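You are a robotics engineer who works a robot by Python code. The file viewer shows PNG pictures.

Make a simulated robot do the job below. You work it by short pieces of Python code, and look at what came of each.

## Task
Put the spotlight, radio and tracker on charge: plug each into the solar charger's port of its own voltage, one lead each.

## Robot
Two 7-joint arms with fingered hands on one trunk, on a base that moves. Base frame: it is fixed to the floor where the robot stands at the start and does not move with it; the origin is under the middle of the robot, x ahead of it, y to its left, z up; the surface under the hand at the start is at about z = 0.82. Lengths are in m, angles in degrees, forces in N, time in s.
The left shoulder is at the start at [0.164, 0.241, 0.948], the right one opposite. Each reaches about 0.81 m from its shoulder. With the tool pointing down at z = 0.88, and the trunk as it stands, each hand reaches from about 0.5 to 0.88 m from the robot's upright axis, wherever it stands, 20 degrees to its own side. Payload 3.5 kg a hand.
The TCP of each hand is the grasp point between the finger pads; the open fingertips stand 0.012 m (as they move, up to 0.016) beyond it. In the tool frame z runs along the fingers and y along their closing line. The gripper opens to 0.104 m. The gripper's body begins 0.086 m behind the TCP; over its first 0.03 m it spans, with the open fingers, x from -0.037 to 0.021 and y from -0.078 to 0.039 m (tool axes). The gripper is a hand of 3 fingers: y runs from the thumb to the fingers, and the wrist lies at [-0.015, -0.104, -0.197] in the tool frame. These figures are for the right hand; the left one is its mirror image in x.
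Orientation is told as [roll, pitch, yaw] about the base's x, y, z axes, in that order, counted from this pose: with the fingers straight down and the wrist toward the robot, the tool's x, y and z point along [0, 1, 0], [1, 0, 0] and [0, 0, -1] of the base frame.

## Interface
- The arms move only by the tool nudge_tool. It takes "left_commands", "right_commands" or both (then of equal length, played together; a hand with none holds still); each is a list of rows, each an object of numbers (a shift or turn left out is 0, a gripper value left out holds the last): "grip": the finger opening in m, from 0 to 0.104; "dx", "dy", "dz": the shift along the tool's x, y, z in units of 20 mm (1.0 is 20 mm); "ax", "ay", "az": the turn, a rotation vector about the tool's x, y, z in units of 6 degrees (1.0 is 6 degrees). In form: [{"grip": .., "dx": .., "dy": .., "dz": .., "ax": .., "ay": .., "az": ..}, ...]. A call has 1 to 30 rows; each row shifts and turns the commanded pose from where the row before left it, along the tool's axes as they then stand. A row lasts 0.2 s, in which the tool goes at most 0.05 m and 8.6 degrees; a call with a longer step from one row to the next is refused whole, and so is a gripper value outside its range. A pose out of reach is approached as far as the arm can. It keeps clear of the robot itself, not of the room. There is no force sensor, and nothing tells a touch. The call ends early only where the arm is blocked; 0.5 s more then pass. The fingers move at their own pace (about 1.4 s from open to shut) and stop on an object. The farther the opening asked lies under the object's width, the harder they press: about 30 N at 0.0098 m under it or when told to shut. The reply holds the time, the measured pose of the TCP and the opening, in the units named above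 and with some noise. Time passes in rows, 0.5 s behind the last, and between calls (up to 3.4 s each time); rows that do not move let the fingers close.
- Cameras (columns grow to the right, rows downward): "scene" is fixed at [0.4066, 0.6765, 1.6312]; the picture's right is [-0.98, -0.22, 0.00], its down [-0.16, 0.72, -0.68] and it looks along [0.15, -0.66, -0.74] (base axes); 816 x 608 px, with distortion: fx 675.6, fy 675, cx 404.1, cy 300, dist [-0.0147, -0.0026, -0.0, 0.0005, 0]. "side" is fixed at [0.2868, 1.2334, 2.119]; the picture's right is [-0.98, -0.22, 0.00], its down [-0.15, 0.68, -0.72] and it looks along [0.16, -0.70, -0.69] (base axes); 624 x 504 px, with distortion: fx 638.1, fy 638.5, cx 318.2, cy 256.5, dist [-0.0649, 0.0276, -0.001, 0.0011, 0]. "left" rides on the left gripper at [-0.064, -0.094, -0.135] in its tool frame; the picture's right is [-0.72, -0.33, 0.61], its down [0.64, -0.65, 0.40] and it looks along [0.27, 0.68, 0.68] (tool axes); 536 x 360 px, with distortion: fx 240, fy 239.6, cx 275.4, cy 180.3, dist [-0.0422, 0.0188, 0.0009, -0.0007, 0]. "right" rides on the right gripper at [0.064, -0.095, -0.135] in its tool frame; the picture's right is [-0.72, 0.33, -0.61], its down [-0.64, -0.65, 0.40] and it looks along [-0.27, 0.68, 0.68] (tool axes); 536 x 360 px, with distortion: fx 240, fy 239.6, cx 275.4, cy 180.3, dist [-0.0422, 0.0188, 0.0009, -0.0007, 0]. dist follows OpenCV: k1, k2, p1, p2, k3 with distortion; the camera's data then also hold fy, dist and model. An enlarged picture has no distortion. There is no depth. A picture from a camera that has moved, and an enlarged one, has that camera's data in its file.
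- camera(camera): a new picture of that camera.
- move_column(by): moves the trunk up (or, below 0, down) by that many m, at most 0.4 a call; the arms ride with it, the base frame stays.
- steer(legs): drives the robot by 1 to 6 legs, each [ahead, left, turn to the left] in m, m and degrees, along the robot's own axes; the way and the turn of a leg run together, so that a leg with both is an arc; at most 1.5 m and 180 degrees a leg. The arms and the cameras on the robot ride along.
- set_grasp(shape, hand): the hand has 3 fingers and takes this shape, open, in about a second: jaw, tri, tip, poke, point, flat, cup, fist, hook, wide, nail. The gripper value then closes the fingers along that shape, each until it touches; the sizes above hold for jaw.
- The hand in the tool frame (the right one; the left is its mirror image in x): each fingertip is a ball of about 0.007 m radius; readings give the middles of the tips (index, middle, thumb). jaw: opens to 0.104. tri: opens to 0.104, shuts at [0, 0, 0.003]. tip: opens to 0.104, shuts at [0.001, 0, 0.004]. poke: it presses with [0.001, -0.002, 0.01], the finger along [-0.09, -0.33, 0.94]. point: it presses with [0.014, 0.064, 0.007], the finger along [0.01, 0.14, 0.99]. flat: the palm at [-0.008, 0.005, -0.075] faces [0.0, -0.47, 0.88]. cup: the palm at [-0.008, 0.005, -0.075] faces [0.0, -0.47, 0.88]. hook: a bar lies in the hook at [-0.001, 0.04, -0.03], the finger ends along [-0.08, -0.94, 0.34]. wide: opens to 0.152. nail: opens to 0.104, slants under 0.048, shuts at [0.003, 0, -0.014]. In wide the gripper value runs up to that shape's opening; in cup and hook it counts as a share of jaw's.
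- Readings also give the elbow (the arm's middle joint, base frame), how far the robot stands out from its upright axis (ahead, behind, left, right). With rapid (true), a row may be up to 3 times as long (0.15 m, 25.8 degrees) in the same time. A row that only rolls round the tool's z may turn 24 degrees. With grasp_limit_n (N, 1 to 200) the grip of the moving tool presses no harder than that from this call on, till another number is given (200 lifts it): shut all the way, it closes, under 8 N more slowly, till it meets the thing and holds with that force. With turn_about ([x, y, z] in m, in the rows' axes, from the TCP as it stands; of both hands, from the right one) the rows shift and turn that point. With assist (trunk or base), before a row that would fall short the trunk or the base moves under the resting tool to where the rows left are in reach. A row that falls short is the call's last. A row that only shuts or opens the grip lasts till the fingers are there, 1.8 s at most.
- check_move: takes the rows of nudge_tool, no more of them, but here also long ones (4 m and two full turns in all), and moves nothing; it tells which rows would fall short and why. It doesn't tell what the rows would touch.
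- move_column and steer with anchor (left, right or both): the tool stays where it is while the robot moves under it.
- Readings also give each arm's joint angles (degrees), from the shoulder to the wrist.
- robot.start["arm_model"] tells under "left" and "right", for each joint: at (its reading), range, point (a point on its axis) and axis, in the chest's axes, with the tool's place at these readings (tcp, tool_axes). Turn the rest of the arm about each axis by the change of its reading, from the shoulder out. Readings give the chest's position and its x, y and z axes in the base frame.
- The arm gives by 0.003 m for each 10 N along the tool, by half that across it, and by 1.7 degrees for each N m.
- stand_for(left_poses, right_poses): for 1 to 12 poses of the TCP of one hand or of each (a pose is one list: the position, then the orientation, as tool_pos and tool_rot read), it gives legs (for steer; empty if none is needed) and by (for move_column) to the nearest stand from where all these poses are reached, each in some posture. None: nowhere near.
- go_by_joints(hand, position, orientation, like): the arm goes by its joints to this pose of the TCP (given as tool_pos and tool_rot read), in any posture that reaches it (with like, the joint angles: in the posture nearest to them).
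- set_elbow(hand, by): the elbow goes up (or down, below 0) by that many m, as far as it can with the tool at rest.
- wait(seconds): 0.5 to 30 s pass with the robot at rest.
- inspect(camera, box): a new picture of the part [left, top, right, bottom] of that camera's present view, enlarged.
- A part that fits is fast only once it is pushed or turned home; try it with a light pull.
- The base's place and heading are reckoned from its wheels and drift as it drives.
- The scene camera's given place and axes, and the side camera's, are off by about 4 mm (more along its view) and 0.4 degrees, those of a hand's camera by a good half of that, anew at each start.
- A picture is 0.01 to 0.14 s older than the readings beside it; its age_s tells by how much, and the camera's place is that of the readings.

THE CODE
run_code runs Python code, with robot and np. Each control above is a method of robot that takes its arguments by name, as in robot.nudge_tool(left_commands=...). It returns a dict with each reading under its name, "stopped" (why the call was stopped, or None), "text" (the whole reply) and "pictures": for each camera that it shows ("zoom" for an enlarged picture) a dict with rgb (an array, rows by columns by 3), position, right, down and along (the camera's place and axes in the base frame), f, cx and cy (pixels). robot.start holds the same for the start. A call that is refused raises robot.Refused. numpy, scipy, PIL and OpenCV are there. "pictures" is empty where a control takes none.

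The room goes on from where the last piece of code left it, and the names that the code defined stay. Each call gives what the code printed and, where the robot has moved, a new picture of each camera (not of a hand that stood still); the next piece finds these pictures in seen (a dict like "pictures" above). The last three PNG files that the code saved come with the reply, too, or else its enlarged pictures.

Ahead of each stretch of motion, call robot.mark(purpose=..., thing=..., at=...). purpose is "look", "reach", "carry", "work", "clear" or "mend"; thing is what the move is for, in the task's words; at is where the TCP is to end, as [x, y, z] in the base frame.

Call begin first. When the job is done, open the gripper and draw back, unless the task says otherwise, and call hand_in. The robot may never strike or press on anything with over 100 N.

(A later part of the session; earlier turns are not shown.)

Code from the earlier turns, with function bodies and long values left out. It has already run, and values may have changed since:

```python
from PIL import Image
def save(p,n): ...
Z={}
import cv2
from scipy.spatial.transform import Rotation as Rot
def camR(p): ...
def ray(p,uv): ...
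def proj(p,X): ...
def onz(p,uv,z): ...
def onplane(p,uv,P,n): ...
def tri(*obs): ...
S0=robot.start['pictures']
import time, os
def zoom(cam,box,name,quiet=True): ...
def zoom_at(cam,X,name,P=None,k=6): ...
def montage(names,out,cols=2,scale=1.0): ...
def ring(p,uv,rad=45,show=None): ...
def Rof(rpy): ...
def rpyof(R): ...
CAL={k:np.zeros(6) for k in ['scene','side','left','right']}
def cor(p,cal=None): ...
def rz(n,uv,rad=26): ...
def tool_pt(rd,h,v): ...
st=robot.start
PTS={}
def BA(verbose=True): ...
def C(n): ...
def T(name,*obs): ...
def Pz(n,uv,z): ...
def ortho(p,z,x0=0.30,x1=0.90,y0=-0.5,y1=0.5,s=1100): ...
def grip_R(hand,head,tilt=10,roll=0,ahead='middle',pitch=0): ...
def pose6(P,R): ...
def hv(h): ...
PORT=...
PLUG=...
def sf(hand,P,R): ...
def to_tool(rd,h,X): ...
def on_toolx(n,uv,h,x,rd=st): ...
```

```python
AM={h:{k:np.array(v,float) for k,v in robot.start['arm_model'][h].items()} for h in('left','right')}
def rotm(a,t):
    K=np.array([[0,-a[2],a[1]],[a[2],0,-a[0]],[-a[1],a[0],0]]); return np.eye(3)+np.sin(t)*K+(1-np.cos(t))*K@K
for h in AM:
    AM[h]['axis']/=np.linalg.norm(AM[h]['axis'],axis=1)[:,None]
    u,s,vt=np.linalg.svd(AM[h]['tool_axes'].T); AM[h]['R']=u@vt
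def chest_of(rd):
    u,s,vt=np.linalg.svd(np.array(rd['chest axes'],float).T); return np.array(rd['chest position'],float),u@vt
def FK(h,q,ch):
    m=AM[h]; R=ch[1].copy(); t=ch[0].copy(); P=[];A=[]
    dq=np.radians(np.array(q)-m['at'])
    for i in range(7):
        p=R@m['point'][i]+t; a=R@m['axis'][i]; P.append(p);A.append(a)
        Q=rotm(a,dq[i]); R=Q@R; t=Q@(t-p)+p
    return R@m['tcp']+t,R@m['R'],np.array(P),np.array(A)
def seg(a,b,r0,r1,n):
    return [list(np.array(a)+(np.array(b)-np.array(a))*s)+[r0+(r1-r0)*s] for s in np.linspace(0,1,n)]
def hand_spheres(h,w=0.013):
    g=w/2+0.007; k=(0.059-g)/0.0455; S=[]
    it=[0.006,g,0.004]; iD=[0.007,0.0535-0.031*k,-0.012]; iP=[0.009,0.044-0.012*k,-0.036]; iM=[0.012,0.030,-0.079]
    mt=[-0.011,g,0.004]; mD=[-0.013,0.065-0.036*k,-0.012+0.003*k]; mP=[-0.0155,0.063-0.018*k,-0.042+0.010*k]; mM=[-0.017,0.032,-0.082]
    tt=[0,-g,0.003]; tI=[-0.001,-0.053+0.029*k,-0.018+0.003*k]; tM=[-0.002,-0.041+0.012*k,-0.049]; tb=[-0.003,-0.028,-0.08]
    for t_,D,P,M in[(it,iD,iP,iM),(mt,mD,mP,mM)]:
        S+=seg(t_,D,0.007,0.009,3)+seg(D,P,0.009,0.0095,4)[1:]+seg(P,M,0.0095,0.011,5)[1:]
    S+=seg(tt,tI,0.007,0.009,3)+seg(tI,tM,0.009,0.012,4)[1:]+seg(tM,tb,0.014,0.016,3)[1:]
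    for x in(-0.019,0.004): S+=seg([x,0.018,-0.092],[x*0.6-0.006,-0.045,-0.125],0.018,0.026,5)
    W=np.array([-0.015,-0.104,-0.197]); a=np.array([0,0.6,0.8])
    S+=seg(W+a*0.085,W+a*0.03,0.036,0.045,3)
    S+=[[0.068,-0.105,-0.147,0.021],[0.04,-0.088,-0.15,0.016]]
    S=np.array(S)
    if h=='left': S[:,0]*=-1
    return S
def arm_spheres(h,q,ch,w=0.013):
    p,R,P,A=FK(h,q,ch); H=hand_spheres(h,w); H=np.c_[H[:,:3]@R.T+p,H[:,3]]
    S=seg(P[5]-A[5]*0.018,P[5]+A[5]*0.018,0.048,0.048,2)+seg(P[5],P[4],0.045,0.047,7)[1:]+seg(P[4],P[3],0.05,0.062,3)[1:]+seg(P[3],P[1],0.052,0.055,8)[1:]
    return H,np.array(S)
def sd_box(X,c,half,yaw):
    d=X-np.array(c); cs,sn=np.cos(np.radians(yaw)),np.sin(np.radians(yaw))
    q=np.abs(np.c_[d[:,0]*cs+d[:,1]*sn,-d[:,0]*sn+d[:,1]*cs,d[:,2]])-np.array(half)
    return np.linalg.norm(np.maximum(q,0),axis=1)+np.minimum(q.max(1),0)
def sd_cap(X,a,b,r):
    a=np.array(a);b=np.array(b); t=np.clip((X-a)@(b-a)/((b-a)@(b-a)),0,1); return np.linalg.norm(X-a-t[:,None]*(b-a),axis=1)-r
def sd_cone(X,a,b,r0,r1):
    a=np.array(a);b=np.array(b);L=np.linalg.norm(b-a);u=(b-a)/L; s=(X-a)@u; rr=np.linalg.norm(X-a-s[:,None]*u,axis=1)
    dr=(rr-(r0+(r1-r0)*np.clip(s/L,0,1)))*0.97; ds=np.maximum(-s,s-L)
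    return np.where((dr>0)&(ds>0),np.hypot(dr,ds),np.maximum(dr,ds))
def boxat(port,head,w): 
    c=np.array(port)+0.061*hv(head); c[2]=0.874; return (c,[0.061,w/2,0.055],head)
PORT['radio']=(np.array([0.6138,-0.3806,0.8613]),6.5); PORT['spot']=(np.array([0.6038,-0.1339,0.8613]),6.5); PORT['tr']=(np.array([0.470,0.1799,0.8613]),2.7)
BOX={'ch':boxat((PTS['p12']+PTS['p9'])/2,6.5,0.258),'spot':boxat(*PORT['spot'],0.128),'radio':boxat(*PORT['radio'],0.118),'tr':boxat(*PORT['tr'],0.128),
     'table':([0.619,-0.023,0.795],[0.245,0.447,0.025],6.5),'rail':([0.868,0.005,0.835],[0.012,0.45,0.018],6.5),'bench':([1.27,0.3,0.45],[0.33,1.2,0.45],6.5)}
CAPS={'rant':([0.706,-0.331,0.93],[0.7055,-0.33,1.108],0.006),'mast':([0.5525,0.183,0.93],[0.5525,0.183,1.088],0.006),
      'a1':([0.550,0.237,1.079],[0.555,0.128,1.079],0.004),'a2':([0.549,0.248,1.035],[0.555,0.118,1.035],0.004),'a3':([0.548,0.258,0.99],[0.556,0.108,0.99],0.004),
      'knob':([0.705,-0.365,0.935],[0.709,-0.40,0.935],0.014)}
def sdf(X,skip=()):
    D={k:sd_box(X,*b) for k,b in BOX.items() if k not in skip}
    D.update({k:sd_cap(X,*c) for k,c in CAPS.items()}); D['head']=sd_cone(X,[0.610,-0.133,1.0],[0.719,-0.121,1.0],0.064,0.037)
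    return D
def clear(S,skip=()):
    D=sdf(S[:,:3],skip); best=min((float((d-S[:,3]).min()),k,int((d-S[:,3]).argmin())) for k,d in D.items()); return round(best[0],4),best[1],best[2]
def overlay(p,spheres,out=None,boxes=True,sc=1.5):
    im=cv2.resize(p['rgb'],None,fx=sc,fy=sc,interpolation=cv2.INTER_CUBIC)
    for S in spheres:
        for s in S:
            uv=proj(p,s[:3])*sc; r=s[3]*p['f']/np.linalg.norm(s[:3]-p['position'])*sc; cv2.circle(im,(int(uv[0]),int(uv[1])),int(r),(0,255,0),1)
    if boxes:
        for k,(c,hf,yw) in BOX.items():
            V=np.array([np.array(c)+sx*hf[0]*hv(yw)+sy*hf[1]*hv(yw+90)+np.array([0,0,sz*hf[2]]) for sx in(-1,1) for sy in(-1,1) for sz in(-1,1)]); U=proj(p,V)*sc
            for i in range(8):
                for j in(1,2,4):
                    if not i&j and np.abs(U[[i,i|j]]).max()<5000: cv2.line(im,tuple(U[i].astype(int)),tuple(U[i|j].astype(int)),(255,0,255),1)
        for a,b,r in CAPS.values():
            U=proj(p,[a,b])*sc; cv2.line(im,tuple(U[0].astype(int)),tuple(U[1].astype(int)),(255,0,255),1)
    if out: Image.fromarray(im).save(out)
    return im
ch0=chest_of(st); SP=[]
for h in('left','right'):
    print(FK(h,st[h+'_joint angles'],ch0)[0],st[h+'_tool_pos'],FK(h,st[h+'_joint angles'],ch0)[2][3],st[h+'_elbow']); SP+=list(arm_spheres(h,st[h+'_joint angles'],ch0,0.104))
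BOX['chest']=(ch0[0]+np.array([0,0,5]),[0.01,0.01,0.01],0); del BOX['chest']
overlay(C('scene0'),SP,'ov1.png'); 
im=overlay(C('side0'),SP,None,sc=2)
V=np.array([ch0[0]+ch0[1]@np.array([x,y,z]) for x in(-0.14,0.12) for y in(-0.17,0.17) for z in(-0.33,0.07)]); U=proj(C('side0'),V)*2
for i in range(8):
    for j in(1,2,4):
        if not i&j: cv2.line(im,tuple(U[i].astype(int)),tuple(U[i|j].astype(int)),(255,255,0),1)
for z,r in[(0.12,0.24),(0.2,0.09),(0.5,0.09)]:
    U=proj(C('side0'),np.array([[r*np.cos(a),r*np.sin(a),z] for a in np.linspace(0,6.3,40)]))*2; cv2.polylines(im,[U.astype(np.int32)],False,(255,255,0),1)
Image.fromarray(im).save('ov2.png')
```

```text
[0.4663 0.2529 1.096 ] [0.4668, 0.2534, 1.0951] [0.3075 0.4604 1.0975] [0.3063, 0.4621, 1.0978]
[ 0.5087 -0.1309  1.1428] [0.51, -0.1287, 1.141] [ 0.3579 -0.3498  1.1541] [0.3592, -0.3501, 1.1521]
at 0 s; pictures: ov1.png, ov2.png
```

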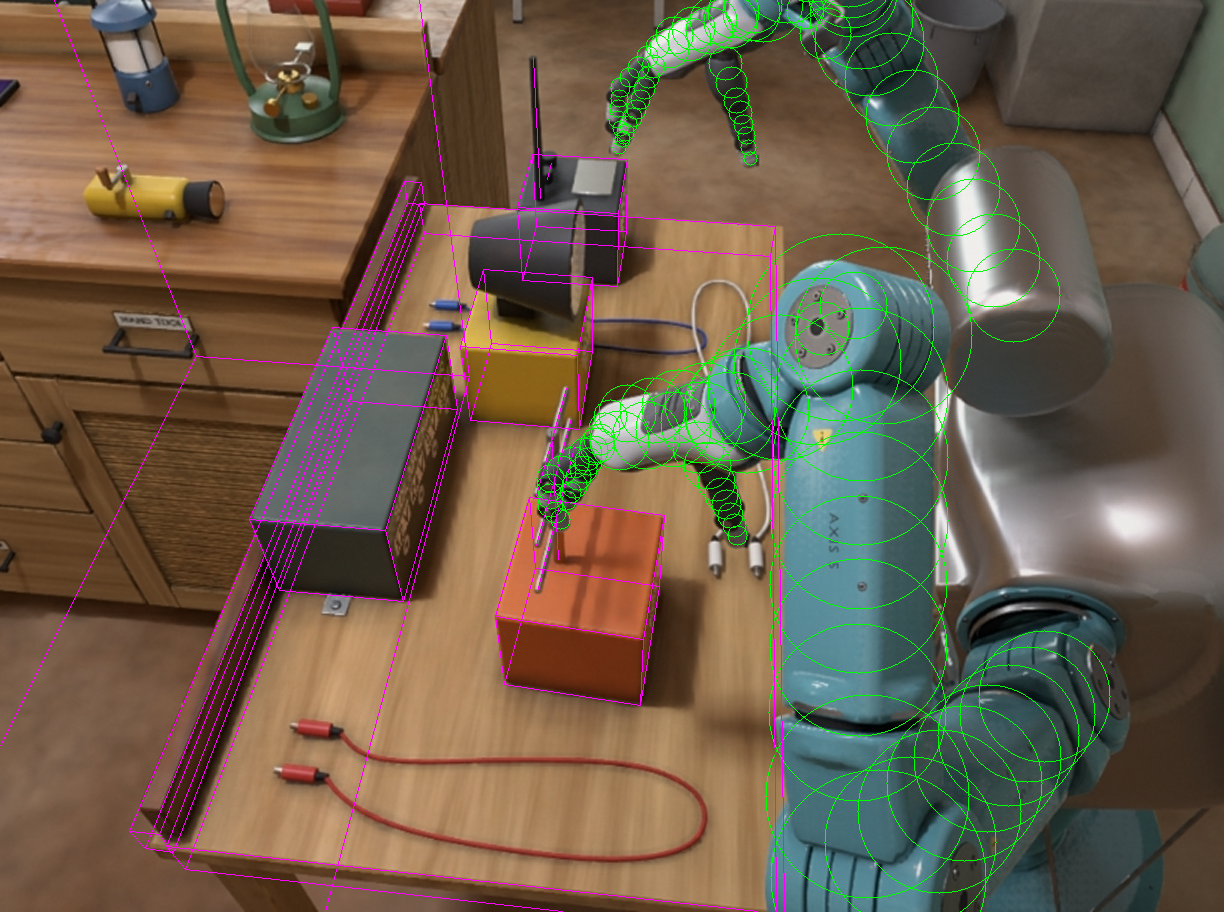

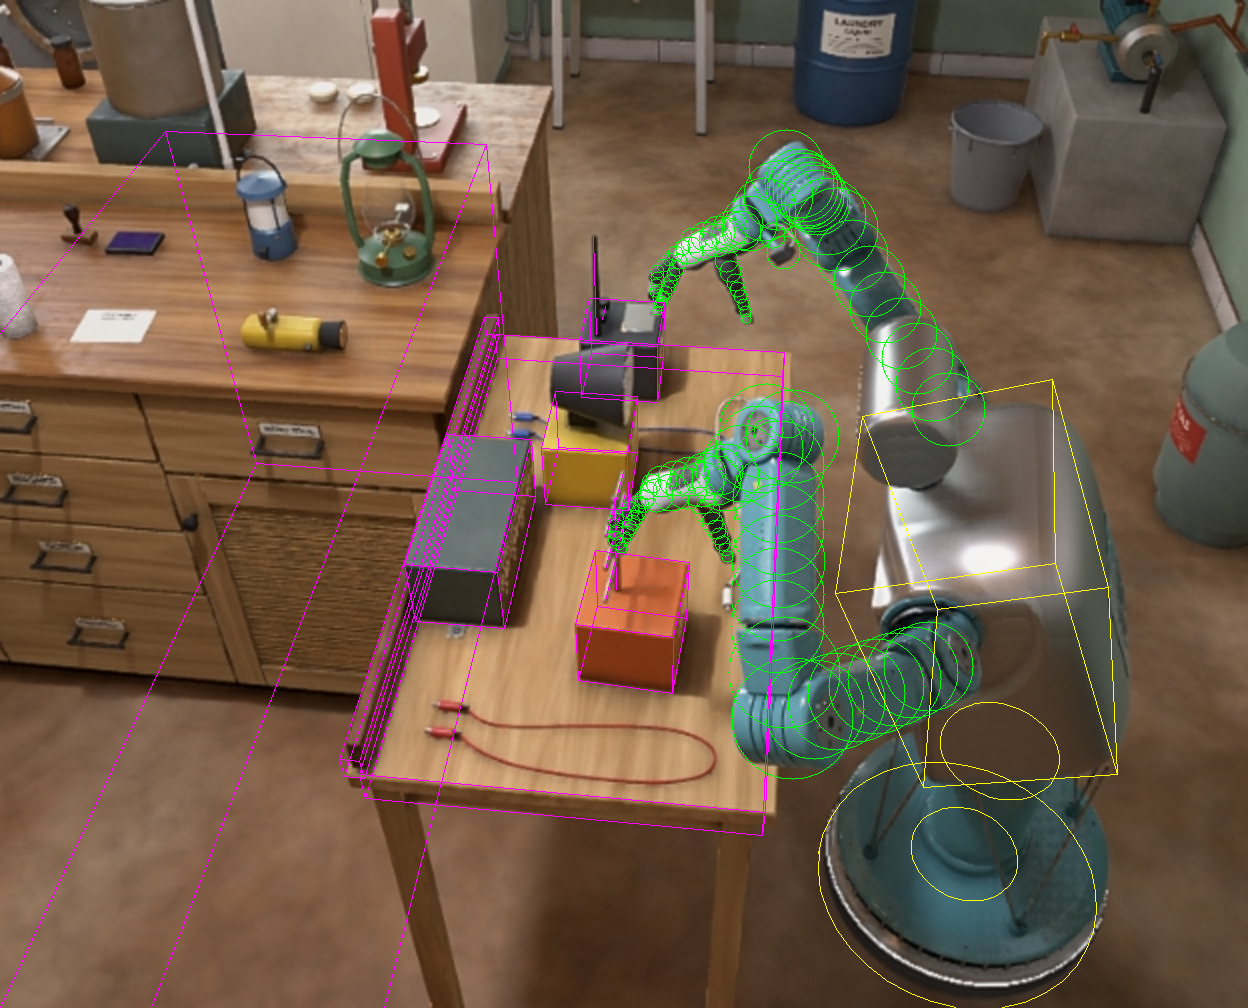

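```python
BOX['table']=([0.613,-0.023,0.795],[0.25,0.447,0.025],6.5)
def cr(a,b): return np.array([a[1]*b[2]-a[2]*b[1],a[2]*b[0]-a[0]*b[2],a[0]*b[1]-a[1]*b[0]])
def sp1(a,u,v):
    u=u-a*(a@u); v=v-a*(a@v); return np.arctan2(a@cr(u,v),u@v)
def dec3(a1,a2,a3,R):
    v=R@a3; c=a1@a2; al=(c*(a2@a3)-a1@v)/(c*c-1); be=(c*(a1@v)-a2@a3)/(c*c-1); n=cr(a1,a2)
    g2=(1-al*al-be*be-2*al*be*c)/(n@n)
    if g2<0: return []
    out=[]
    for s in(1,-1):
        z=al*a1+be*a2+s*np.sqrt(g2)*n; t2=sp1(a2,a3,z); t1=sp1(a1,z,v)
        Q=(rotm(a1,t1)@rotm(a2,t2)).T@R; u=cr(a3,a2); out.append([t1,t2,sp1(a3,u,Q@u)])
    return out
def wrap(x): return (x+180)%360-180
def IK(h,p,R,ch,sw):
    """sw: swivel, 0 = elbow straight down, 90 = out to its own side, 180 = up"""
    m=AM[h]; pc=ch[1].T@(p-ch[0]); Rc=ch[1].T@R; S=m['point'][1];E=m['point'][3];W0=m['point'][5]; ax=m['axis']
    W=pc+Rc@(m['R'].T@(W0-m['tcp'])); d=np.linalg.norm(W-S)
    a=ax[3]; u=W0-E; v=S-E; dz=a@(u-v); u_=u-a*(a@u); v_=v-a*(a@v); c=(u_@u_+v_@v_-(d*d-dz*dz))/(2*np.linalg.norm(u_)*np.linalg.norm(v_))
    if abs(c)>1: return []
    t0=sp1(a,u,v); t4=min([t0+np.arccos(c),t0-np.arccos(c)],key=lambda t:abs(wrap(np.degrees(t)+m['at'][3]-90)))
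    R4=rotm(a,t4); W1=E+R4@u
    def fr(w,e):
        w=w/np.linalg.norm(w); e=e-w*(w@e); e/=np.linalg.norm(e); return np.array([w,e,cr(w,e)]).T
    w=(W-S)/d; dn=ch[1].T@np.array([0,0,-1.]); dn=dn-w*(w@dn); dn/=np.linalg.norm(dn)
    e=rotm(w,np.radians(sw)*(1 if h=='left' else -1))@dn
    Rs=fr(w,e)@fr(W1-S,E-S).T; out=[]
    for s3 in dec3(ax[0],ax[1],ax[2],Rs):
        for w3 in dec3(ax[4],ax[5],ax[6],(Rs@R4).T@Rc@m['R'].T):
            q=np.degrees(np.r_[s3,t4,w3])+m['at']; mid=m['range'].mean(1); q=wrap(q-mid)+mid
            out.append(q)
    return out
def jm(h,q): r=AM[h]['range']; return float(np.minimum(q-r[:,0],r[:,1]-q).min())
def swivel(h,q,ch):
    _,_,P,_=FK(h,q,ch); w=P[5]-P[1]; w/=np.linalg.norm(w); return np.degrees(sp1(w,np.array([0,0,-1.]),P[3]-P[1]))*(1 if h=='left' else -1)
for h in('left','right'):
    p,R,_,_=FK(h,st[h+'_joint angles'],ch0); s=swivel(h,st[h+'_joint angles'],ch0); print(s,np.round(IK(h,p,R,ch0,s),1))
def chest_at(x,y,hd,z,bow):
    Rz=rotm(np.array([0,0,1.]),np.radians(hd)); Ry=rotm(np.array([0,1.,0]),np.radians(bow))
    return np.array([x,y,z])+Rz@np.array([0.365*np.sin(np.radians(bow)),0,0]),Rz@Ry
def selfclear(H,A,ch):
    X=np.r_[H[-22:],A[:10]]; L=(X[:,:3]-ch[0])@ch[1]
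    d=np.minimum(sd_box(L,[-0.02,0,-0.13],[0.12,0.16,0.2],0),sd_cap(L,[0.03,-0.07,0.17],[0.03,0.07,0.17],0.07))
    return float((d-X[:,3]).min())
def rate(h,P,R,ch,w=0.013,sws=range(20,171,15),sign6=-1):
    res=[]
    for sw in sws:
        for q in IK(h,np.array(P),R,ch,sw):
            if jm(h,q)>3 and (sign6==0 or q[5]*sign6>0):
                H,A=arm_spheres(h,q,ch,w); c=clear(A); res.append((min(c[0],round(selfclear(H,A,ch)+0.01,3)),c[1],sw,round(jm(h,q)),np.round(q)))
    return res
def hclear(h,P,R,w=0.013,skip=('table',)):
    H=hand_spheres(h,w); H=np.c_[H[:,:3]@R.T+np.array(P),H[:,3]]; return clear(H,skip)
def ins(n,h,roll=0,tilt=10,back=0.021,ahead='middle'):
    P,hd=PORT[n]; R=grip_R(h,hd,tilt,roll,ahead); return P-back*hv(hd)-R[:,2]*0.004,R
for n,h in [('tr','left'),('12','left'),('5','left'),('spot','left'),('spot','right'),('radio','right'),('9','right'),('5','right'),('12','right'),('tr','right')]:
    print(n,h,[(roll,)+hclear(h,*ins(n,h,roll),w=0.022)[:2] for roll in(0,15,30,45,60)])
for n in('bl1','bl2'):
    for tilt in(0,5,10):
        print(n,tilt,[(dy,)+hclear('right',PLUG[n][0],grip_R('right',9+dy,tilt),w=0.028)[:2] for dy in(-30,-20,-10,0,10,20,30)])
```

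```text
69.18502677067626 [[ 157.    51.9  -67.5  105.   101.6 -115.2   56.5]
 [ 157.    51.9  -67.5  105.   -78.4  115.2 -123.5]
 [ -23.   128.1  112.5  105.   101.6 -115.2   56.5]
 [ -23.   128.1  112.5  105.   -78.4  115.2 -123.5]]
88.82977533061941 [[ 158.5   26.   -68.6   84.    94.7 -115.2   60.3]
 [ 158.5   26.   -68.6   84.   -85.3  115.2 -119.7]
 [ -21.5  154.   111.4   84.    94.7 -115.2   60.3]
 [ -21.5  154.   111.4   84.   -85.3  115.2 -119.7]]
tr left [(0, 0.0015, 'tr'), (15, 0.0015, 'tr'), (30, 0.0015, 'tr'), (45, 0.0015, 'tr'), (60, 0.0015, 'tr')]
12 left [(0, 0.0016, 'ch'), (15, 0.0016, 'ch'), (30, 0.0016, 'ch'), (45, 0.001, 'ch'), (60, 0.0007, 'ch')]
5 left [(0, 0.0015, 'ch'), (15, 0.0015, 'ch'), (30, -0.0005, 'spot'), (45, -0.0179, 'spot'), (60, -0.0421, 'head')]
spot left [(0, -0.0002, 'head'), (15, -0.0016, 'head'), (30, -0.0018, 'head'), (45, -0.0013, 'head'), (60, 0.0015, 'spot')]
spot right [(0, -0.0006, 'head'), (15, -0.0019, 'head'), (30, -0.0017, 'head'), (45, -0.0009, 'head'), (60, 0.0015, 'spot')]
radio right [(0, 0.0015, 'radio'), (15, 0.0015, 'radio'), (30, 0.0015, 'radio'), (45, 0.0015, 'radio'), (60, 0.0015, 'radio')]
9 right [(0, -0.0602, 'head'), (15, -0.0399, 'head'), (30, -0.0114, 'head'), (45, 0.0009, 'ch'), (60, 0.0006, 'ch')]
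5 right [(0, -0.0389, 'head'), (15, 0.0014, 'head'), (30, 0.0015, 'ch'), (45, 0.0009, 'ch'), (60, 0.0006, 'ch')]
12 right [(0, 0.0016, 'ch'), (15, 0.0016, 'ch'), (30, 0.0016, 'ch'), (45, 0.0016, 'ch'), (60, 0.0016, 'ch')]
tr right [(0, 0.0015, 'tr'), (15, 0.0015, 'tr'), (30, 0.0015, 'tr'), (45, 0.0015, 'tr'), (60, 0.0015, 'tr')]
bl1 0 [(-30, -0.0009, 'rant'), (-20, -0.0182, 'rant'), (-10, -0.0048, 'rant'), (0, 0.0167, 'rant'), (10, 0.0381, 'radio'), (20, 0.0375, 'spot'), (30, 0.0367, 'spot')]
bl1 5 [(-30, 0.0089, 'rant'), (-20, -0.0141, 'rant'), (-10, -0.0165, 'rant'), (0, 0.0066, 'rant'), (10, 0.0263, 'radio'), (20, 0.0356, 'spot'), (30, 0.035, 'spot')]
bl1 10 [(-30, 0.0004, 'rant'), (-20, -0.0037, 'rant'), (-10, -0.0206, 'rant'), (0, -0.001, 'rant'), (10, 0.0134, 'knob'), (20, 0.026, 'radio'), (30, 0.0328, 'spot')]
bl2 0 [(-30, 0.0343, 'rant'), (-20, 0.0197, 'rant'), (-10, 0.0093, 'rant'), (0, 0.014, 'rant'), (10, 0.028, 'spot'), (20, 0.0236, 'spot'), (30, 0.02, 'spot')]
bl2 5 [(-30, 0.0272, 'rant'), (-20, 0.024, 'rant'), (-10, 0.0063, 'rant'), (0, 0.003, 'rant'), (10, 0.0176, 'rant'), (20, 0.0173, 'spot'), (30, 0.0142, 'spot')]
bl2 10 [(-30, 0.0185, 'spot'), (-20, 0.0203, 'spot'), (-10, 0.0077, 'rant'), (0, -0.0058, 'rant'), (10, 0.0057, 'rant'), (20, 0.0111, 'spot'), (30, 0.0092, 'spot')]
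at 0 s; pictures: none, as the robot has not moved
```

```python
print('spot left',[(roll,)+hclear('left',*ins('spot','left',roll,12),w=0.022)[:2] for roll in(-40,-30,-20,-10,0,20,40,60)])
TASK={}
def addT(name,h,opts): TASK[name]=(h,opts)
for n in('red1','red2'): addT(n+'L','left',[(PLUG[n][0],grip_R('left',6.5,10))]); addT(n+'R','right',[(PLUG[n][0],grip_R('right',6.5,10))])
for n in('wh1','wh2'): addT(n+'L','left',[(PLUG[n][0],grip_R('left',100,10))]); addT(n+'R','right',[(PLUG[n][0],grip_R('right',100,10))])
addT('bl1R','right',[(PLUG['bl1'][0],grip_R('right',9+d,8)) for d in(10,20)])
addT('bl2R','right',[(PLUG['bl2'][0],grip_R('right',9+d,8)) for d in(-20,10)])
for n,h,rolls in [('tr','left',(0,25,45)),('12','left',(0,25,45)),('5','left',(0,20)),('spot','left',(-20,0,30,60)),('spot','right',(-20,0,30,60)),('radio','right',(0,25,45)),('9','right',(50,60)),('5','right',(25,45,60)),('12','right',(0,25,45)),('tr','right',(0,25,45))]:
    addT('>'+n+h[0].upper(),h,[ins(n,h,r) for r in rolls])
def body_ok(x,y,hd,z,bow):
    ch=chest_at(x,y,hd,z,bow)
    G=np.array([[a,b,c] for a in(-0.14,0,0.10) for b in np.linspace(-0.16,0.16,5) for c in np.linspace(-0.33,0.07,9)])
    X=G@ch[1].T+ch[0]; c1=clear(np.c_[X,np.zeros(len(X))])[0]
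    c2=sd_box(np.array([[x,y,0.8]]),*BOX['table'])[0]-0.16
    c3=min(np.hypot(x-0.36,y-0.355),np.hypot(x-0.45,y+0.46))-0.29
    return min(c1,c2,c3)
def evalst(s,tasks=None):
    ch=chest_at(*s); out={}
    for n in tasks or TASK:
        h,opts=TASK[n]; best=None
        for i,(P,R) in enumerate(opts):
            for r in rate(h,P,R,ch,sws=range(30,151,20)):
                if r[4][3]<22: continue
                sc=min(r[0],0.06)+min(r[3],20)*0.0005
                if best is None or sc>best[0]: best=(sc,i,r)
        out[n]=best
    return out
t=time.time()
for s in [(0,0,0,0.956,23.9),(0.075,0,0,0.956,23.9),(0.17,0,6,1.2,0),(0.17,0,6,1.3,0),(0.18,-0.1,45,1.25,0),(0.2,-0.25,45,1.25,0),(0.18,-0.1,80,1.25,0)]:
    o=evalst(s); print(s,round(body_ok(*s),3),{n:(v[2][0],v[2][3]) for n,v in o.items() if v and v[2][0]>0.005})
print(time.time()-t)
```

```text
spot left [(-40, 0.002, 'spot'), (-30, 0.002, 'spot'), (-20, 0.002, 'spot'), (-10, 0.002, 'spot'), (0, 0.002, 'spot'), (20, 0.002, 'spot'), (40, 0.002, 'spot'), (60, 0.002, 'spot')]
(0, 0, 0, 0.956, 23.9) 0.132 {'red1L': (0.0864, 25), 'wh2R': (0.0199, 21), '>trL': (0.0661, 11), '>12L': (0.0183, 25), '>spotL': (0.0191, 22), '>spotR': (0.0284, 40), '>radioR': (0.0937, 26), '>trR': (0.0643, 21)}
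(0.075, 0, 0, 0.956, 23.9) 0.062 {'red1L': (0.0693, 29), 'red2L': (0.0721, 26), 'wh2R': (0.0201, 14), '>12L': (0.0376, 36), '>spotL': (0.0191, 4), '>spotR': (0.0277, 25), '>radioR': (0.0935, 27), '>9R': (0.0213, 3), '>5R': (0.0163, 8)}
(0.17, 0, 6, 1.2, 0) 0.028 {'wh1L': (0.012, 18), 'wh2R': (0.0274, 13), '>trL': (0.0728, 14), '>12L': (0.0271, 32), '>5L': (0.0205, 12), '>spotL': (0.0189, 17), '>spotR': (0.0263, 28), '>radioR': (0.094, 32), '>9R': (0.0459, 13), '>5R': (0.0555, 5), '>12R': (0.0391, 4), '>trR': (0.0642, 26)}
(0.17, 0, 6, 1.3, 0) 0.028 {'wh1L': (0.01, 17), 'wh2R': (0.0261, 18), '>trL': (0.0768, 27), '>12L': (0.0266, 13), '>spotL': (0.0198, 19), '>spotR': (0.0275, 32), '>radioR': (0.0947, 26), '>5R': (0.0564, 12), '>trR': (0.0643, 26)}
(0.18, -0.1, 45, 1.25, 0) 0.029 {'wh1L': (0.043, 29), 'wh2L': (0.011, 26), 'wh2R': (0.0188, 23), 'bl1R': (0.011, 28), '>trL': (0.0787, 20), '>spotR': (0.0324, 20), '>radioR': (0.094, 17), '>9R': (0.061, 11), '>5R': (0.0597, 33), '>12R': (0.0678, 10), '>trR': (0.0635, 35)}
(0.2, -0.25, 45, 1.25, 0) 0.026 {'wh1L': (0.082, 32), 'wh2L': (0.07, 24), 'wh2R': (0.0217, 20), 'bl1R': (0.0494, 28), 'bl2R': (0.0234, 34), '>trL': (0.0725, 22), '>spotL': (0.0254, 11), '>spotR': (0.0387, 20), '>radioR': (0.061, 12), '>9R': (0.0474, 14), '>5R': (0.0559, 14), '>12R': (0.0409, 14), '>trR': (0.0684, 14)}
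(0.18, -0.1, 80, 1.25, 0) 0.029 {'red1R': (0.0539, 47), 'red2R': (0.0747, 56), 'wh2R': (0.0181, 14), '>spotR': (0.0244, 6), '>radioR': (0.05, 8), '>9R': (0.0813, 29), '>5R': (0.0624, 33), '>12R': (0.0665, 29), '>trR': (0.0431, 7)}
6.853042840957642
at 0 s; pictures: none, as the robot has not moved
```

```python
MNT={}
for h in('left','right'):
    p=S0[h]; Rt=Rof(st[h+'_tool_rot']); MNT[h]=(Rt.T@(p['position']-np.array(st[h+'_tool_pos'])),Rt.T@camR(p)); print(h,MNT[h])
def vcam(h,P,R):
    p={k:v for k,v in S0[h].items()}; p['position']=P+R@MNT[h][0]; p['right'],p['down'],p['along']=(R@MNT[h][1]).T; p['rgb']=np.full((360,536,3),90,np.uint8); return p
def draw_model(p,S,cols,sc=2):
    im=cv2.resize(p['rgb'],None,fx=sc,fy=sc); d=np.linalg.norm(S[:,:3]-p['position'],axis=1)
    for i in np.argsort(-d):
        if (S[i,:3]-p['position'])@p['along']<0.03: continue
        uv=proj(p,S[i,:3])*sc; dep=(S[i,:3]-p['position'])@p['along']; cv2.circle(im,(int(uv[0]),int(uv[1])),int(S[i,3]*p['f']/dep*sc),cols[i],-1); cv2.circle(im,(int(uv[0]),int(uv[1])),int(S[i,3]*p['f']/dep*sc),(0,0,0),1)
    return im
ims=[]
for ahead,back in(('middle',0.021),('index',0.016)):
    P,R=ins('12','right',0,10,back=back+0.02,ahead=ahead); f=hv(6.5); c=PORT['12'][0]
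    H=hand_spheres('right')[:-2]; H=np.c_[H[:,:3]@R.T+P,H[:,3]]
    PL=np.array(seg(c-f*0.024,c-f*0.046,0.0065,0.0065,8)+seg(c-f*0.0125,c-f*0.02,0.0027,0.0027,5)+[list(c+0.011*(np.cos(a)*hv(96.5)+np.sin(a)*np.array([0,0,1])))+[0.001] for a in np.linspace(0,6.28,30)]+[list(c)+[0.002]])
    ims.append(draw_model(vcam('right',P,R),np.r_[H,PL],[(200,200,200)]*len(H)+[(255,0,0)]*8+[(255,255,0)]*5+[(0,255,0)]*31))
montage(ims,'m.png',cols=1)
```

```text
left (array([-0.0644, -0.0954, -0.135 ]), array([[-0.7197,  0.6392,  0.2709],
       [-0.3247, -0.6548,  0.6825],
       [ 0.6136,  0.4032,  0.6789]]))
right (array([ 0.0629, -0.0962, -0.1348]), array([[-0.7187, -0.6424, -0.2661],
       [ 0.328 , -0.6507,  0.6849],
       [-0.6131,  0.405 ,  0.6783]]))
at 0 s; pictures: m.png
```

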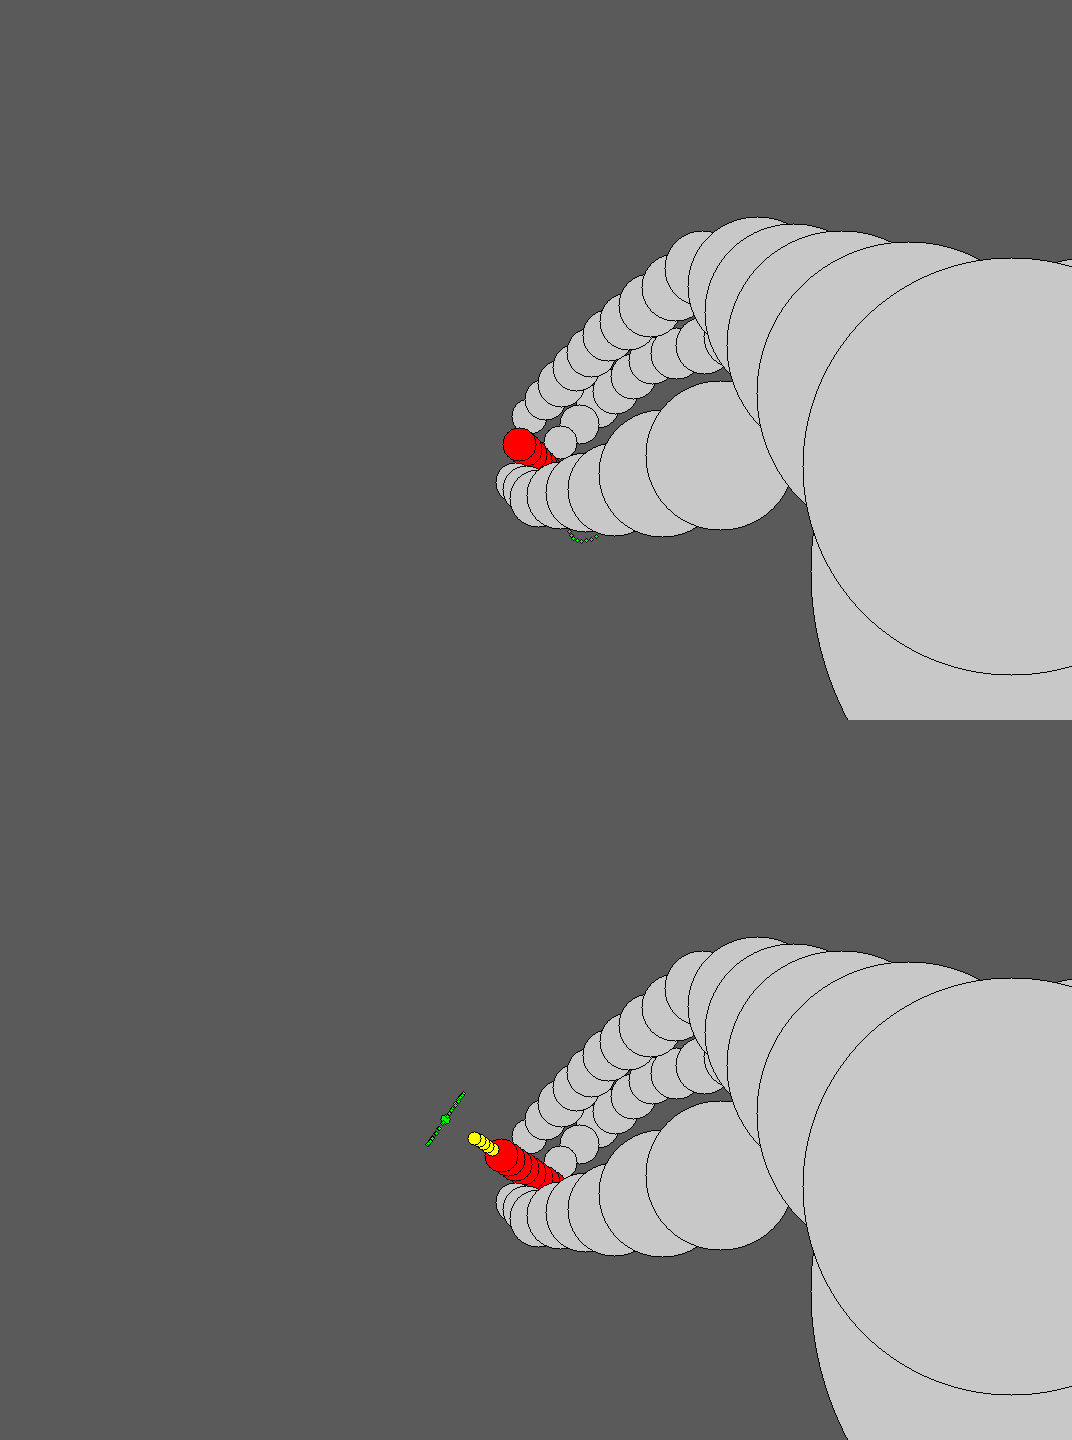

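```python
RES={}
def edge_x(y): return 0.613-0.25/np.cos(np.radians(6.5))-(y+0.023)*np.tan(np.radians(6.5))
t=time.time()
for y in(-0.35,-0.28,-0.21,-0.14,-0.07,0,0.07,0.14):
    for hd in(-15,5,25,45,65,85):
        s=(round(edge_x(y)-0.195,3),y,hd,1.22,0)
        RES[s]=evalst(s)
        print(s[:3],round(body_ok(*s),3),' '.join(n for n,v in RES[s].items() if v and v[2][0]>0.012 and v[2][3]>=8))
print(time.time()-t)
```

```text
(np.float64(0.204), -0.35, -15) -0.021 >trL >12L >spotL >radioR
(np.float64(0.204), -0.35, 5) -0.021 >trL >12L >5L >spotL >spotR >radioR
(np.float64(0.204), -0.35, 25) -0.021 wh1L wh2L bl1R >trL >spotL >spotR >radioR
(np.float64(0.204), -0.35, 45) -0.021 wh1L wh2L bl1R bl2R >trL >spotL >spotR >radioR
(np.float64(0.204), -0.35, 65) -0.021 wh1L wh2L wh2R bl1R bl2R >trL >spotR >9R >5R >12R >trR
(np.float64(0.204), -0.35, 85) -0.021 wh1L wh2L wh2R bl1R bl2R >9R >5R >trR
(np.float64(0.196), -0.28, -15) 0.021 >trL >12L >5L >spotL >radioR
(np.float64(0.196), -0.28, 5) 0.021 >trL >12L >5L >spotL >spotR >radioR
(np.float64(0.196), -0.28, 25) 0.021 wh1L wh2L bl1R >trL >spotL >spotR >radioR
(np.float64(0.196), -0.28, 45) 0.021 wh1L wh2L wh2R bl1R bl2R >trL >spotL >spotR >5R >trR
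(np.float64(0.196), -0.28, 65) 0.021 wh1L wh2L wh2R bl1R bl2R >trL >9R >5R >12R >trR
(np.float64(0.196), -0.28, 85) 0.021 wh1L wh2L wh2R bl1R >9R >5R >trR
(np.float64(0.188), -0.21, -15) 0.033 >trL >spotL >spotR >radioR
(np.float64(0.188), -0.21, 5) 0.033 >trL >12L >5L >spotL >spotR >radioR
(np.float64(0.188), -0.21, 25) 0.033 wh1L bl1R >trL >spotL >spotR >radioR
(np.float64(0.188), -0.21, 45) 0.033 wh1L wh2L wh2R bl1R bl2R >trL >spotR >radioR >9R >5R >12R >trR
(np.float64(0.188), -0.21, 65) 0.033 wh1L wh2L wh2R bl1R >trL >9R >5R >trR
(np.float64(0.188), -0.21, 85) 0.033 red1R wh1L wh2L wh2R bl1R >spotR >9R >5R >12R
(np.float64(0.18), -0.14, -15) 0.033 >trL >spotL >spotR >radioR
(np.float64(0.18), -0.14, 5) 0.033 >trL >12L >5L >spotL >radioR
(np.float64(0.18), -0.14, 25) 0.033 wh1L wh2L wh2R >trL >spotL >spotR >radioR >9R >5R >12R >trR
(np.float64(0.18), -0.14, 45) 0.033 wh1L wh2L wh2R bl1R >trL >spotR >radioR >9R >5R >12R >trR
(np.float64(0.18), -0.14, 65) 0.033 red1R wh1L wh2L wh2R bl1R >trL >spotR >9R >5R >12R >trR
(np.float64(0.18), -0.14, 85) 0.033 red1R red2R wh2R >9R >5R >12R
(np.float64(0.172), -0.07, -15) 0.033 red1L red2L >5L >spotR >radioR
(np.float64(0.172), -0.07, 5) 0.033 wh1L wh2R >trL >12L >5L >spotL >radioR >trR
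(np.float64(0.172), -0.07, 25) 0.033 wh1L wh2R >trL >spotL >spotR >radioR >9R >5R >12R >trR
(np.float64(0.172), -0.07, 45) 0.033 wh1L wh2R >trL >radioR >9R >5R >trR
(np.float64(0.172), -0.07, 65) 0.033 red1R red2R wh2R >trL >9R >5R >12R >trR
(np.float64(0.172), -0.07, 85) 0.033 red1R red2R >9R >5R >12R >trR
(np.float64(0.164), 0, -15) 0.034 red1L red2L >12L >5L >spotL >spotR >radioR >trR
(np.float64(0.164), 0, 5) 0.034 wh1L wh2R >trL >12L >5L >spotL >spotR >radioR >9R >5R >12R >trR
(np.float64(0.164), 0, 25) 0.034 wh2R >trL >spotR >radioR >9R >5R >12R >trR
(np.float64(0.164), 0, 45) 0.034 red1R wh2R >trL >spotR >radioR >5R >12R >trR
(np.float64(0.164), 0, 65) 0.034 red1R red2R >trL >spotR >radioR >9R >5R >12R >trR
(np.float64(0.164), 0, 85) 0.034 red1R red2R >9R >5R >12R
(np.float64(0.156), 0.07, -15) 0.034 red1L red2L wh1L wh2R >12L >5L >spotL >spotR >radioR >trR
(np.float64(0.156), 0.07, 5) 0.034 wh1L wh2R >trL >12L >spotR >radioR >9R >5R >12R >trR
(np.float64(0.156), 0.07, 25) 0.034 wh2R >trL >spotR >radioR >9R >5R >12R >trR
(np.float64(0.156), 0.07, 45) 0.034 red1R red2R wh2R >trL >spotR >radioR >5R >12R
(np.float64(0.156), 0.07, 65) 0.034 red1R red2R >spotR >radioR >9R >5R >12R
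(np.float64(0.156), 0.07, 85) 0.034 red1R red2R >spotR >radioR >9R >5R >12R
(np.float64(0.148), 0.14, -15) 0.012 red1L red2L wh1L wh2R >trL >12L >5L >spotL >spotR >radioR >trR
(np.float64(0.148), 0.14, 5) 0.012 wh2R >trL >12L >spotR >radioR >9R >5R >12R >trR
(np.float64(0.148), 0.14, 25) 0.012 red1R wh2R >trL >radioR >9R >5R >trR
(np.float64(0.148), 0.14, 45) 0.012 red1R red2R >trL >spotR >radioR >9R >5R >12R
(np.float64(0.148), 0.14, 65) 0.012 red1R red2R >spotR >radioR >9R >5R >12R
(np.float64(0.148), 0.14, 85) 0.012 red1R red2R >radioR >9R >5R >12R
40.0617573261261
at 0 s; pictures: none, as the robot has not moved
```

```python
TASK.clear()
for n in('red1','red2'): addT(n,'left',[(PLUG[n][0],grip_R('left',6.5,12,-4))])
addT('12','left',[ins('12','left',r,12) for r in(25,35)]); addT('spot','left',[ins('spot','left',r,12) for r in(20,35)])
addT('bl1','right',[(PLUG['bl1'][0],grip_R('right',9+d,9,-3)) for d in(12,20)])
addT('bl2','right',[(PLUG['bl2'][0],grip_R('right',9+d,9,-3)) for d in(-18,12)])
addT('9','right',[ins('9','right',r,10) for r in(48,56)]); addT('radio','right',[ins('radio','right',r,10) for r in(0,20,40)])
addT('wh2R','right',[(PLUG['wh2'][0],grip_R('right',100,11,-4))]); addT('wh1L','left',[(PLUG['wh1'][0],grip_R('left',100,11,-4))])
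addT('5','right',[ins('5','right',r,11) for r in(25,40)]); addT('trL','left',[ins('tr','left',r,11) for r in(10,30)])
def show(s,tasks):
    o=evalst(s,tasks); print(np.round(s[:4],3),round(body_ok(*s),3),' '.join('%s:%s'%(n,'--' if not v else '%d/%.0f/%d/e%d'%(v[1],v[2][0]*1000,v[2][3],v[2][4][3])) for n,v in o.items()))
for z in(1.15,1.22,1.28):
    for y,hd in[(0,-15),(0.05,-15),(0.0,-25),(0.05,-25),(0.1,-20)]:
        show((edge_x(y)-0.195,y,hd,z,0),['red1','red2','12','spot'])
for z in(1.15,1.22,1.28):
    for y,hd in[(-0.2,40),(-0.25,40),(-0.2,50),(-0.25,50)]:
        show((edge_x(y)-0.195,y,hd,z,0),['bl1','bl2','9','radio','wh2R','5','wh1L','trL'])
```

```text
[  0.164   0.    -15.      1.15 ] 0.034 red1:0/81/21/e69 red2:0/124/30/e63 12:1/39/7/e93 spot:0/-1/29/e87
[  0.158   0.05  -15.      1.15 ] 0.034 red1:0/73/24/e75 red2:0/83/22/e70 12:1/39/11/e87 spot:0/-2/19/e73
[  0.164   0.    -25.      1.15 ] 0.025 red1:0/101/30/e79 red2:0/110/27/e72 12:1/45/9/e105 spot:0/-0/34/e98
[  0.158   0.05  -25.      1.15 ] 0.025 red1:0/103/34/e84 red2:0/113/31/e80 12:1/44/27/e99 spot:0/-1/33/e86
[  0.152   0.1   -20.      1.15 ] 0.033 red1:0/66/25/e84 red2:0/77/23/e81 12:0/40/31/e92 spot:0/-2/16/e62
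[  0.164   0.    -15.      1.22 ] 0.034 red1:0/102/28/e59 red2:0/116/26/e52 12:1/45/8/e88 spot:0/-1/27/e82
[  0.158   0.05  -15.      1.22 ] 0.034 red1:0/125/31/e66 red2:0/136/28/e60 12:1/45/11/e82 spot:0/-2/20/e67
[  0.164   0.    -25.      1.22 ] 0.034 red1:0/91/24/e70 red2:0/106/22/e63 12:1/44/28/e100 spot:0/0/30/e94
[  0.158   0.05  -25.      1.22 ] 0.034 red1:0/109/27/e76 red2:0/118/25/e71 12:1/44/30/e94 spot:0/-1/30/e81
[  0.152   0.1   -20.      1.22 ] 0.034 red1:0/115/32/e75 red2:0/123/30/e72 12:1/43/32/e80 spot:0/-2/15/e56
[  0.164   0.    -15.      1.28 ] 0.034 red1:0/97/35/e45 red2:0/110/32/e34 12:1/45/10/e81 spot:0/-1/24/e75
[  0.158   0.05  -15.      1.28 ] 0.034 red1:0/121/37/e53 red2:0/140/35/e47 12:1/45/11/e75 spot:0/-2/18/e58
[  0.164   0.    -25.      1.28 ] 0.034 red1:0/92/30/e58 red2:0/104/28/e49 12:1/44/32/e93 spot:0/0/28/e87
[  0.158   0.05  -25.      1.28 ] 0.034 red1:0/116/34/e65 red2:0/132/31/e59 12:1/44/32/e88 spot:0/-1/28/e73
[  0.152   0.1   -20.      1.28 ] 0.034 red1:0/138/39/e64 red2:0/150/36/e61 12:1/44/32/e73 spot:0/-2/12/e45
[ 0.187 -0.2   40.     1.15 ] 0.022 bl1:1/47/22/e73 bl2:1/20/25/e80 9:0/43/16/e60 radio:0/93/8/e136 wh2R:0/7/26/e82 5:0/47/15/e70 wh1L:0/72/14/e130 trL:0/75/32/e89
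[ 0.192 -0.25  40.     1.15 ] 0.022 bl1:1/56/43/e73 bl2:1/28/27/e78 9:0/25/17/e38 radio:0/94/3/e141 wh2R:0/9/19/e66 5:0/39/17/e54 wh1L:0/94/15/e129 trL:0/77/29/e80
[ 0.187 -0.2   50.     1.15 ] 0.011 bl1:1/50/24/e83 bl2:1/24/21/e89 9:1/55/13/e69 radio:0/92/7/e137 wh2R:0/4/27/e94 5:1/66/13/e70 wh1L:0/69/22/e122 trL:0/77/31/e74
[ 0.192 -0.25  50.     1.15 ] 0.011 bl1:1/60/25/e84 bl2:1/34/27/e89 9:0/46/14/e63 radio:-- wh2R:0/7/16/e80 5:1/50/16/e52 wh1L:0/88/23/e121 trL:0/74/28/e64
[ 0.187 -0.2   40.     1.22 ] 0.034 bl1:1/43/22/e64 bl2:1/17/24/e71 9:0/53/14/e53 radio:0/93/15/e129 wh2R:0/12/23/e74 5:1/59/15/e42 wh1L:0/60/23/e121 trL:0/77/24/e83
[ 0.192 -0.25  40.     1.22 ] 0.034 bl1:1/51/22/e64 bl2:1/25/25/e70 9:0/28/15/e22 radio:0/92/10/e134 wh2R:0/14/15/e55 5:0/46/15/e47 wh1L:0/82/24/e120 trL:0/75/22/e75
[ 0.187 -0.2   50.     1.22 ] 0.034 bl1:1/47/25/e75 bl2:1/22/28/e81 9:1/65/13/e61 radio:0/93/14/e130 wh2R:0/10/28/e86 5:1/58/34/e64 wh1L:0/62/30/e114 trL:0/75/25/e68
[ 0.192 -0.25  50.     1.22 ] 0.034 bl1:1/57/25/e76 bl2:1/31/30/e81 9:0/55/14/e56 radio:0/93/8/e136 wh2R:0/12/22/e71 5:1/64/15/e44 wh1L:0/80/32/e112 trL:0/72/23/e57
[ 0.187 -0.2   40.     1.28 ] 0.034 bl1:0/34/21/e59 bl2:1/9/21/e60 9:0/57/14/e41 radio:0/94/23/e121 wh2R:0/14/22/e63 5:1/61/13/e23 wh1L:0/84/32/e112 trL:0/75/30/e76
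[ 0.192 -0.25  40.     1.28 ] 0.034 bl1:0/42/21/e59 bl2:1/18/20/e58 9:-- radio:0/85/19/e125 wh2R:0/16/10/e39 5:0/48/14/e33 wh1L:0/74/33/e111 trL:0/73/28/e67
[ 0.187 -0.2   50.     1.28 ] 0.034 bl1:1/40/24/e64 bl2:1/17/25/e71 9:1/68/14/e50 radio:0/81/22/e122 wh2R:0/13/26/e76 5:1/66/34/e55 wh1L:0/93/39/e105 trL:0/72/22/e60
[ 0.192 -0.25  50.     1.28 ] 0.034 bl1:1/52/23/e65 bl2:1/26/26/e71 9:0/59/14/e44 radio:0/86/17/e127 wh2R:0/14/20/e60 5:1/65/15/e28 wh1L:0/74/39/e103 trL:0/69/22/e47
at 0 s; pictures: none, as the robot has not moved
```

```python
def arm_spheres(h,q,ch,w=0.013):
    p,R,P,A=FK(h,q,ch); H=hand_spheres(h,w); H=np.c_[H[:,:3]@R.T+p,H[:,3]]
    u=A[4]; v=cr(A[5],u)
    S=[list(P[5]+A[5]*s+0.022*(np.cos(a)*u+np.sin(a)*v))+[0.022] for s in(-0.028,0.028) for a in np.arange(6)*np.pi/3]
    S+=seg(P[5],P[4],0.043,0.046,7)[1:]+seg(P[4],P[3],0.05,0.06,3)[1:]+seg(P[3],P[1],0.052,0.055,8)[1:]
    return H,np.array(S)
def selfclear(H,A,ch):
    X=np.r_[H[-22:],A[:20]]; L=(X[:,:3]-ch[0])@ch[1]
    d=np.minimum(sd_box(L,[-0.02,0,-0.13],[0.12,0.16,0.2],0),sd_cap(L,[0.03,-0.07,0.17],[0.03,0.07,0.17],0.07))
    return float((d-X[:,3]).min())
LOG=[]; RD=dict(st)
def upd(r,show=True):
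    global RD
    RD={**RD,**{k:v for k,v in r.items() if k not in('pictures',)}}; LOG.append(dict(RD))
    if show: print(r['text'])
    return r
robot.mark(purpose='reach',thing='plug of the red lead',at=[0.728,0.329,0.831])
r=upd(robot.move_column(by=0.27))
```

```text
time_s: 3.9
left_tool_pos: [0.4675, 0.2541, 1.3651]
left_tool_rot: [0.0, 0.3, 0.1]
left_gripper_width: 0.1037
left_shape: jaw
left_fingertips: [[-0.0065, 0.0579, 0.0034], [0.0111, 0.0591, 0.0045], [0.0, -0.0591, 0.0021]]
left_joint angles: [123.7, 41.5, -58.1, 88.6, 81.5, -115.3, 43.3]
left_elbow: [0.2681, 0.4201, 1.349]
right_tool_pos: [0.5102, -0.1306, 1.413]
right_tool_rot: [0.1, -0.2, 0.0]
right_gripper_width: 0.1036
right_shape: jaw
right_fingertips: [[0.0062, 0.0582, 0.0033], [-0.0113, 0.0594, 0.0032], [0.0006, -0.0582, 0.0026]]
right_joint angles: [128.6, 15.0, -57.1, 62.8, 69.7, -115.1, 41.9]
right_elbow: [0.3041, -0.2957, 1.3936]
trunk travel left (down, up): [-0.32, 0.434]
robot x, y, heading: [-0.0025, -0.0032, -0.1]
stands out: [0.586, 0.24, 0.499, 0.373]
chest position: [0.0414, 0.0004, 1.2265]
chest axes: [[0.9937, 0.0, -0.1123], [0.0, 1.0, 0.0], [0.1123, 0.0, 0.9937]]
at 4 s; pictures: scene, right, left, side
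```

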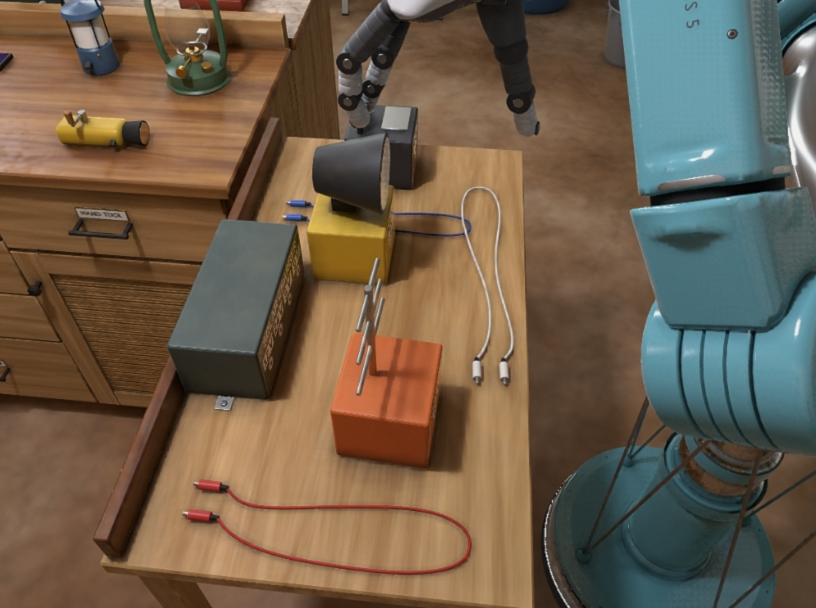

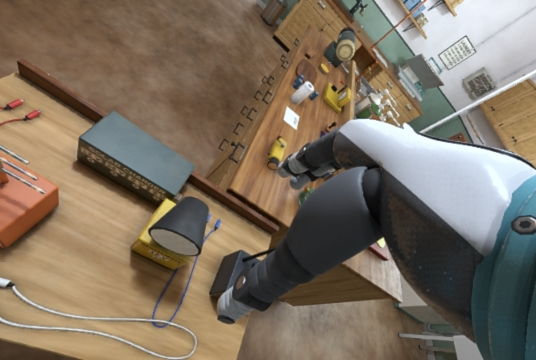

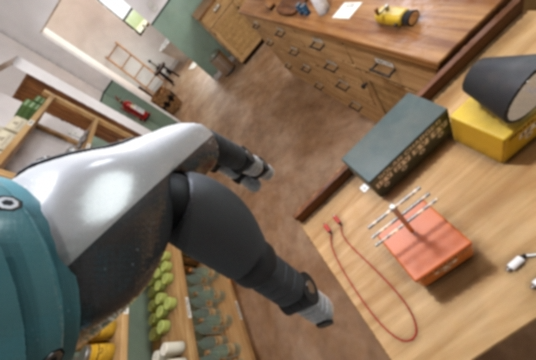

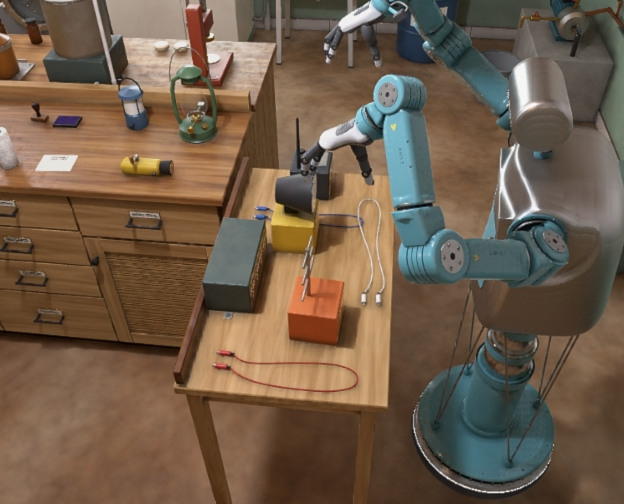

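```python
CUR={}
def look(cam,name=None):
    p=robot.camera(camera=cam)['pictures'][cam]; p['cam']=cam; p['stand']=STAND; CUR[cam]=p
    if name: Z[name]=p
    return p
STAND=0
STF={0:np.zeros(6)}   # per stand: reported base frame -> world (small correction)
def st_T(s,stf=None):
    v=(stf or STF)[s]; Q=Rot.from_rotvec(v[3:]).as_matrix(); c=np.array([0.6,0,0.9]); return Q,c+v[:3]-Q@c
def cor(p,cal=None,stf=None):
    c=(cal or CAL)[p['cam']]; R=camR(p); q=dict(p); pos=np.array(p['position'])+R@c[:3]
    R2=R@Rot.from_rotvec(c[3:]).as_matrix()
    if p['cam'] in('left','right'):
        Q,t=st_T(p.get('stand',0),stf); pos=Q@pos+t; R2=Q@R2
    q['position']=pos; q['right'],q['down'],q['along']=R2.T
    return q
def zoom(cam,box,name):
    r=robot.inspect(camera=cam,box=[int(round(b)) for b in box])
    p=r['pictures']['zoom']; p['cam']=cam; p['stand']=STAND; p['rd']=dict(RD); Z[name]=p; return p
def zat(cam,X,name,k=6):
    P=cor(CUR[cam]); uv=proj(P,X); h,w=P['rgb'].shape[:2]; bw,bh=w/k,h/k
    l=np.clip(uv[0]-bw/2,0,w-bw); t=np.clip(uv[1]-bh/2,0,h-bh)
    return zoom(cam,[l,t,l+bw,t+bh],name)
for c in('scene','side','left','right'): look(c,c+'1')
zat('right',[0.72,0.06,0.88],'r1A',4.5); zat('right',PORT['spot'][0],'r1C'); zat('right',[0.735,0.35,0.826],'r1red'); zat('right',[0.79,-0.215,0.826],'r1blue')
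zat('left',[0.72,0.06,0.88],'l1A',4.5); zat('left',[0.735,0.35,0.826],'l1red'); zat('left',[0.41,0.075,0.826],'l1wh'); zat('left',PORT['tr'][0],'l1tr')
montage(['r1A','r1C','r1red','r1blue','l1A','l1red','l1wh','l1tr'],'m.png')
zat('scene',[0.41,0.075,0.826],'s1wh'); zat('side',[0.41,0.075,0.826],'d1wh'); zat('scene',[0.552,0.183,1.03],'s1ant')
montage(['s1wh','s1ant'],'m2.png')
```

```text
at 4 s; pictures: m.png, m2.png
```

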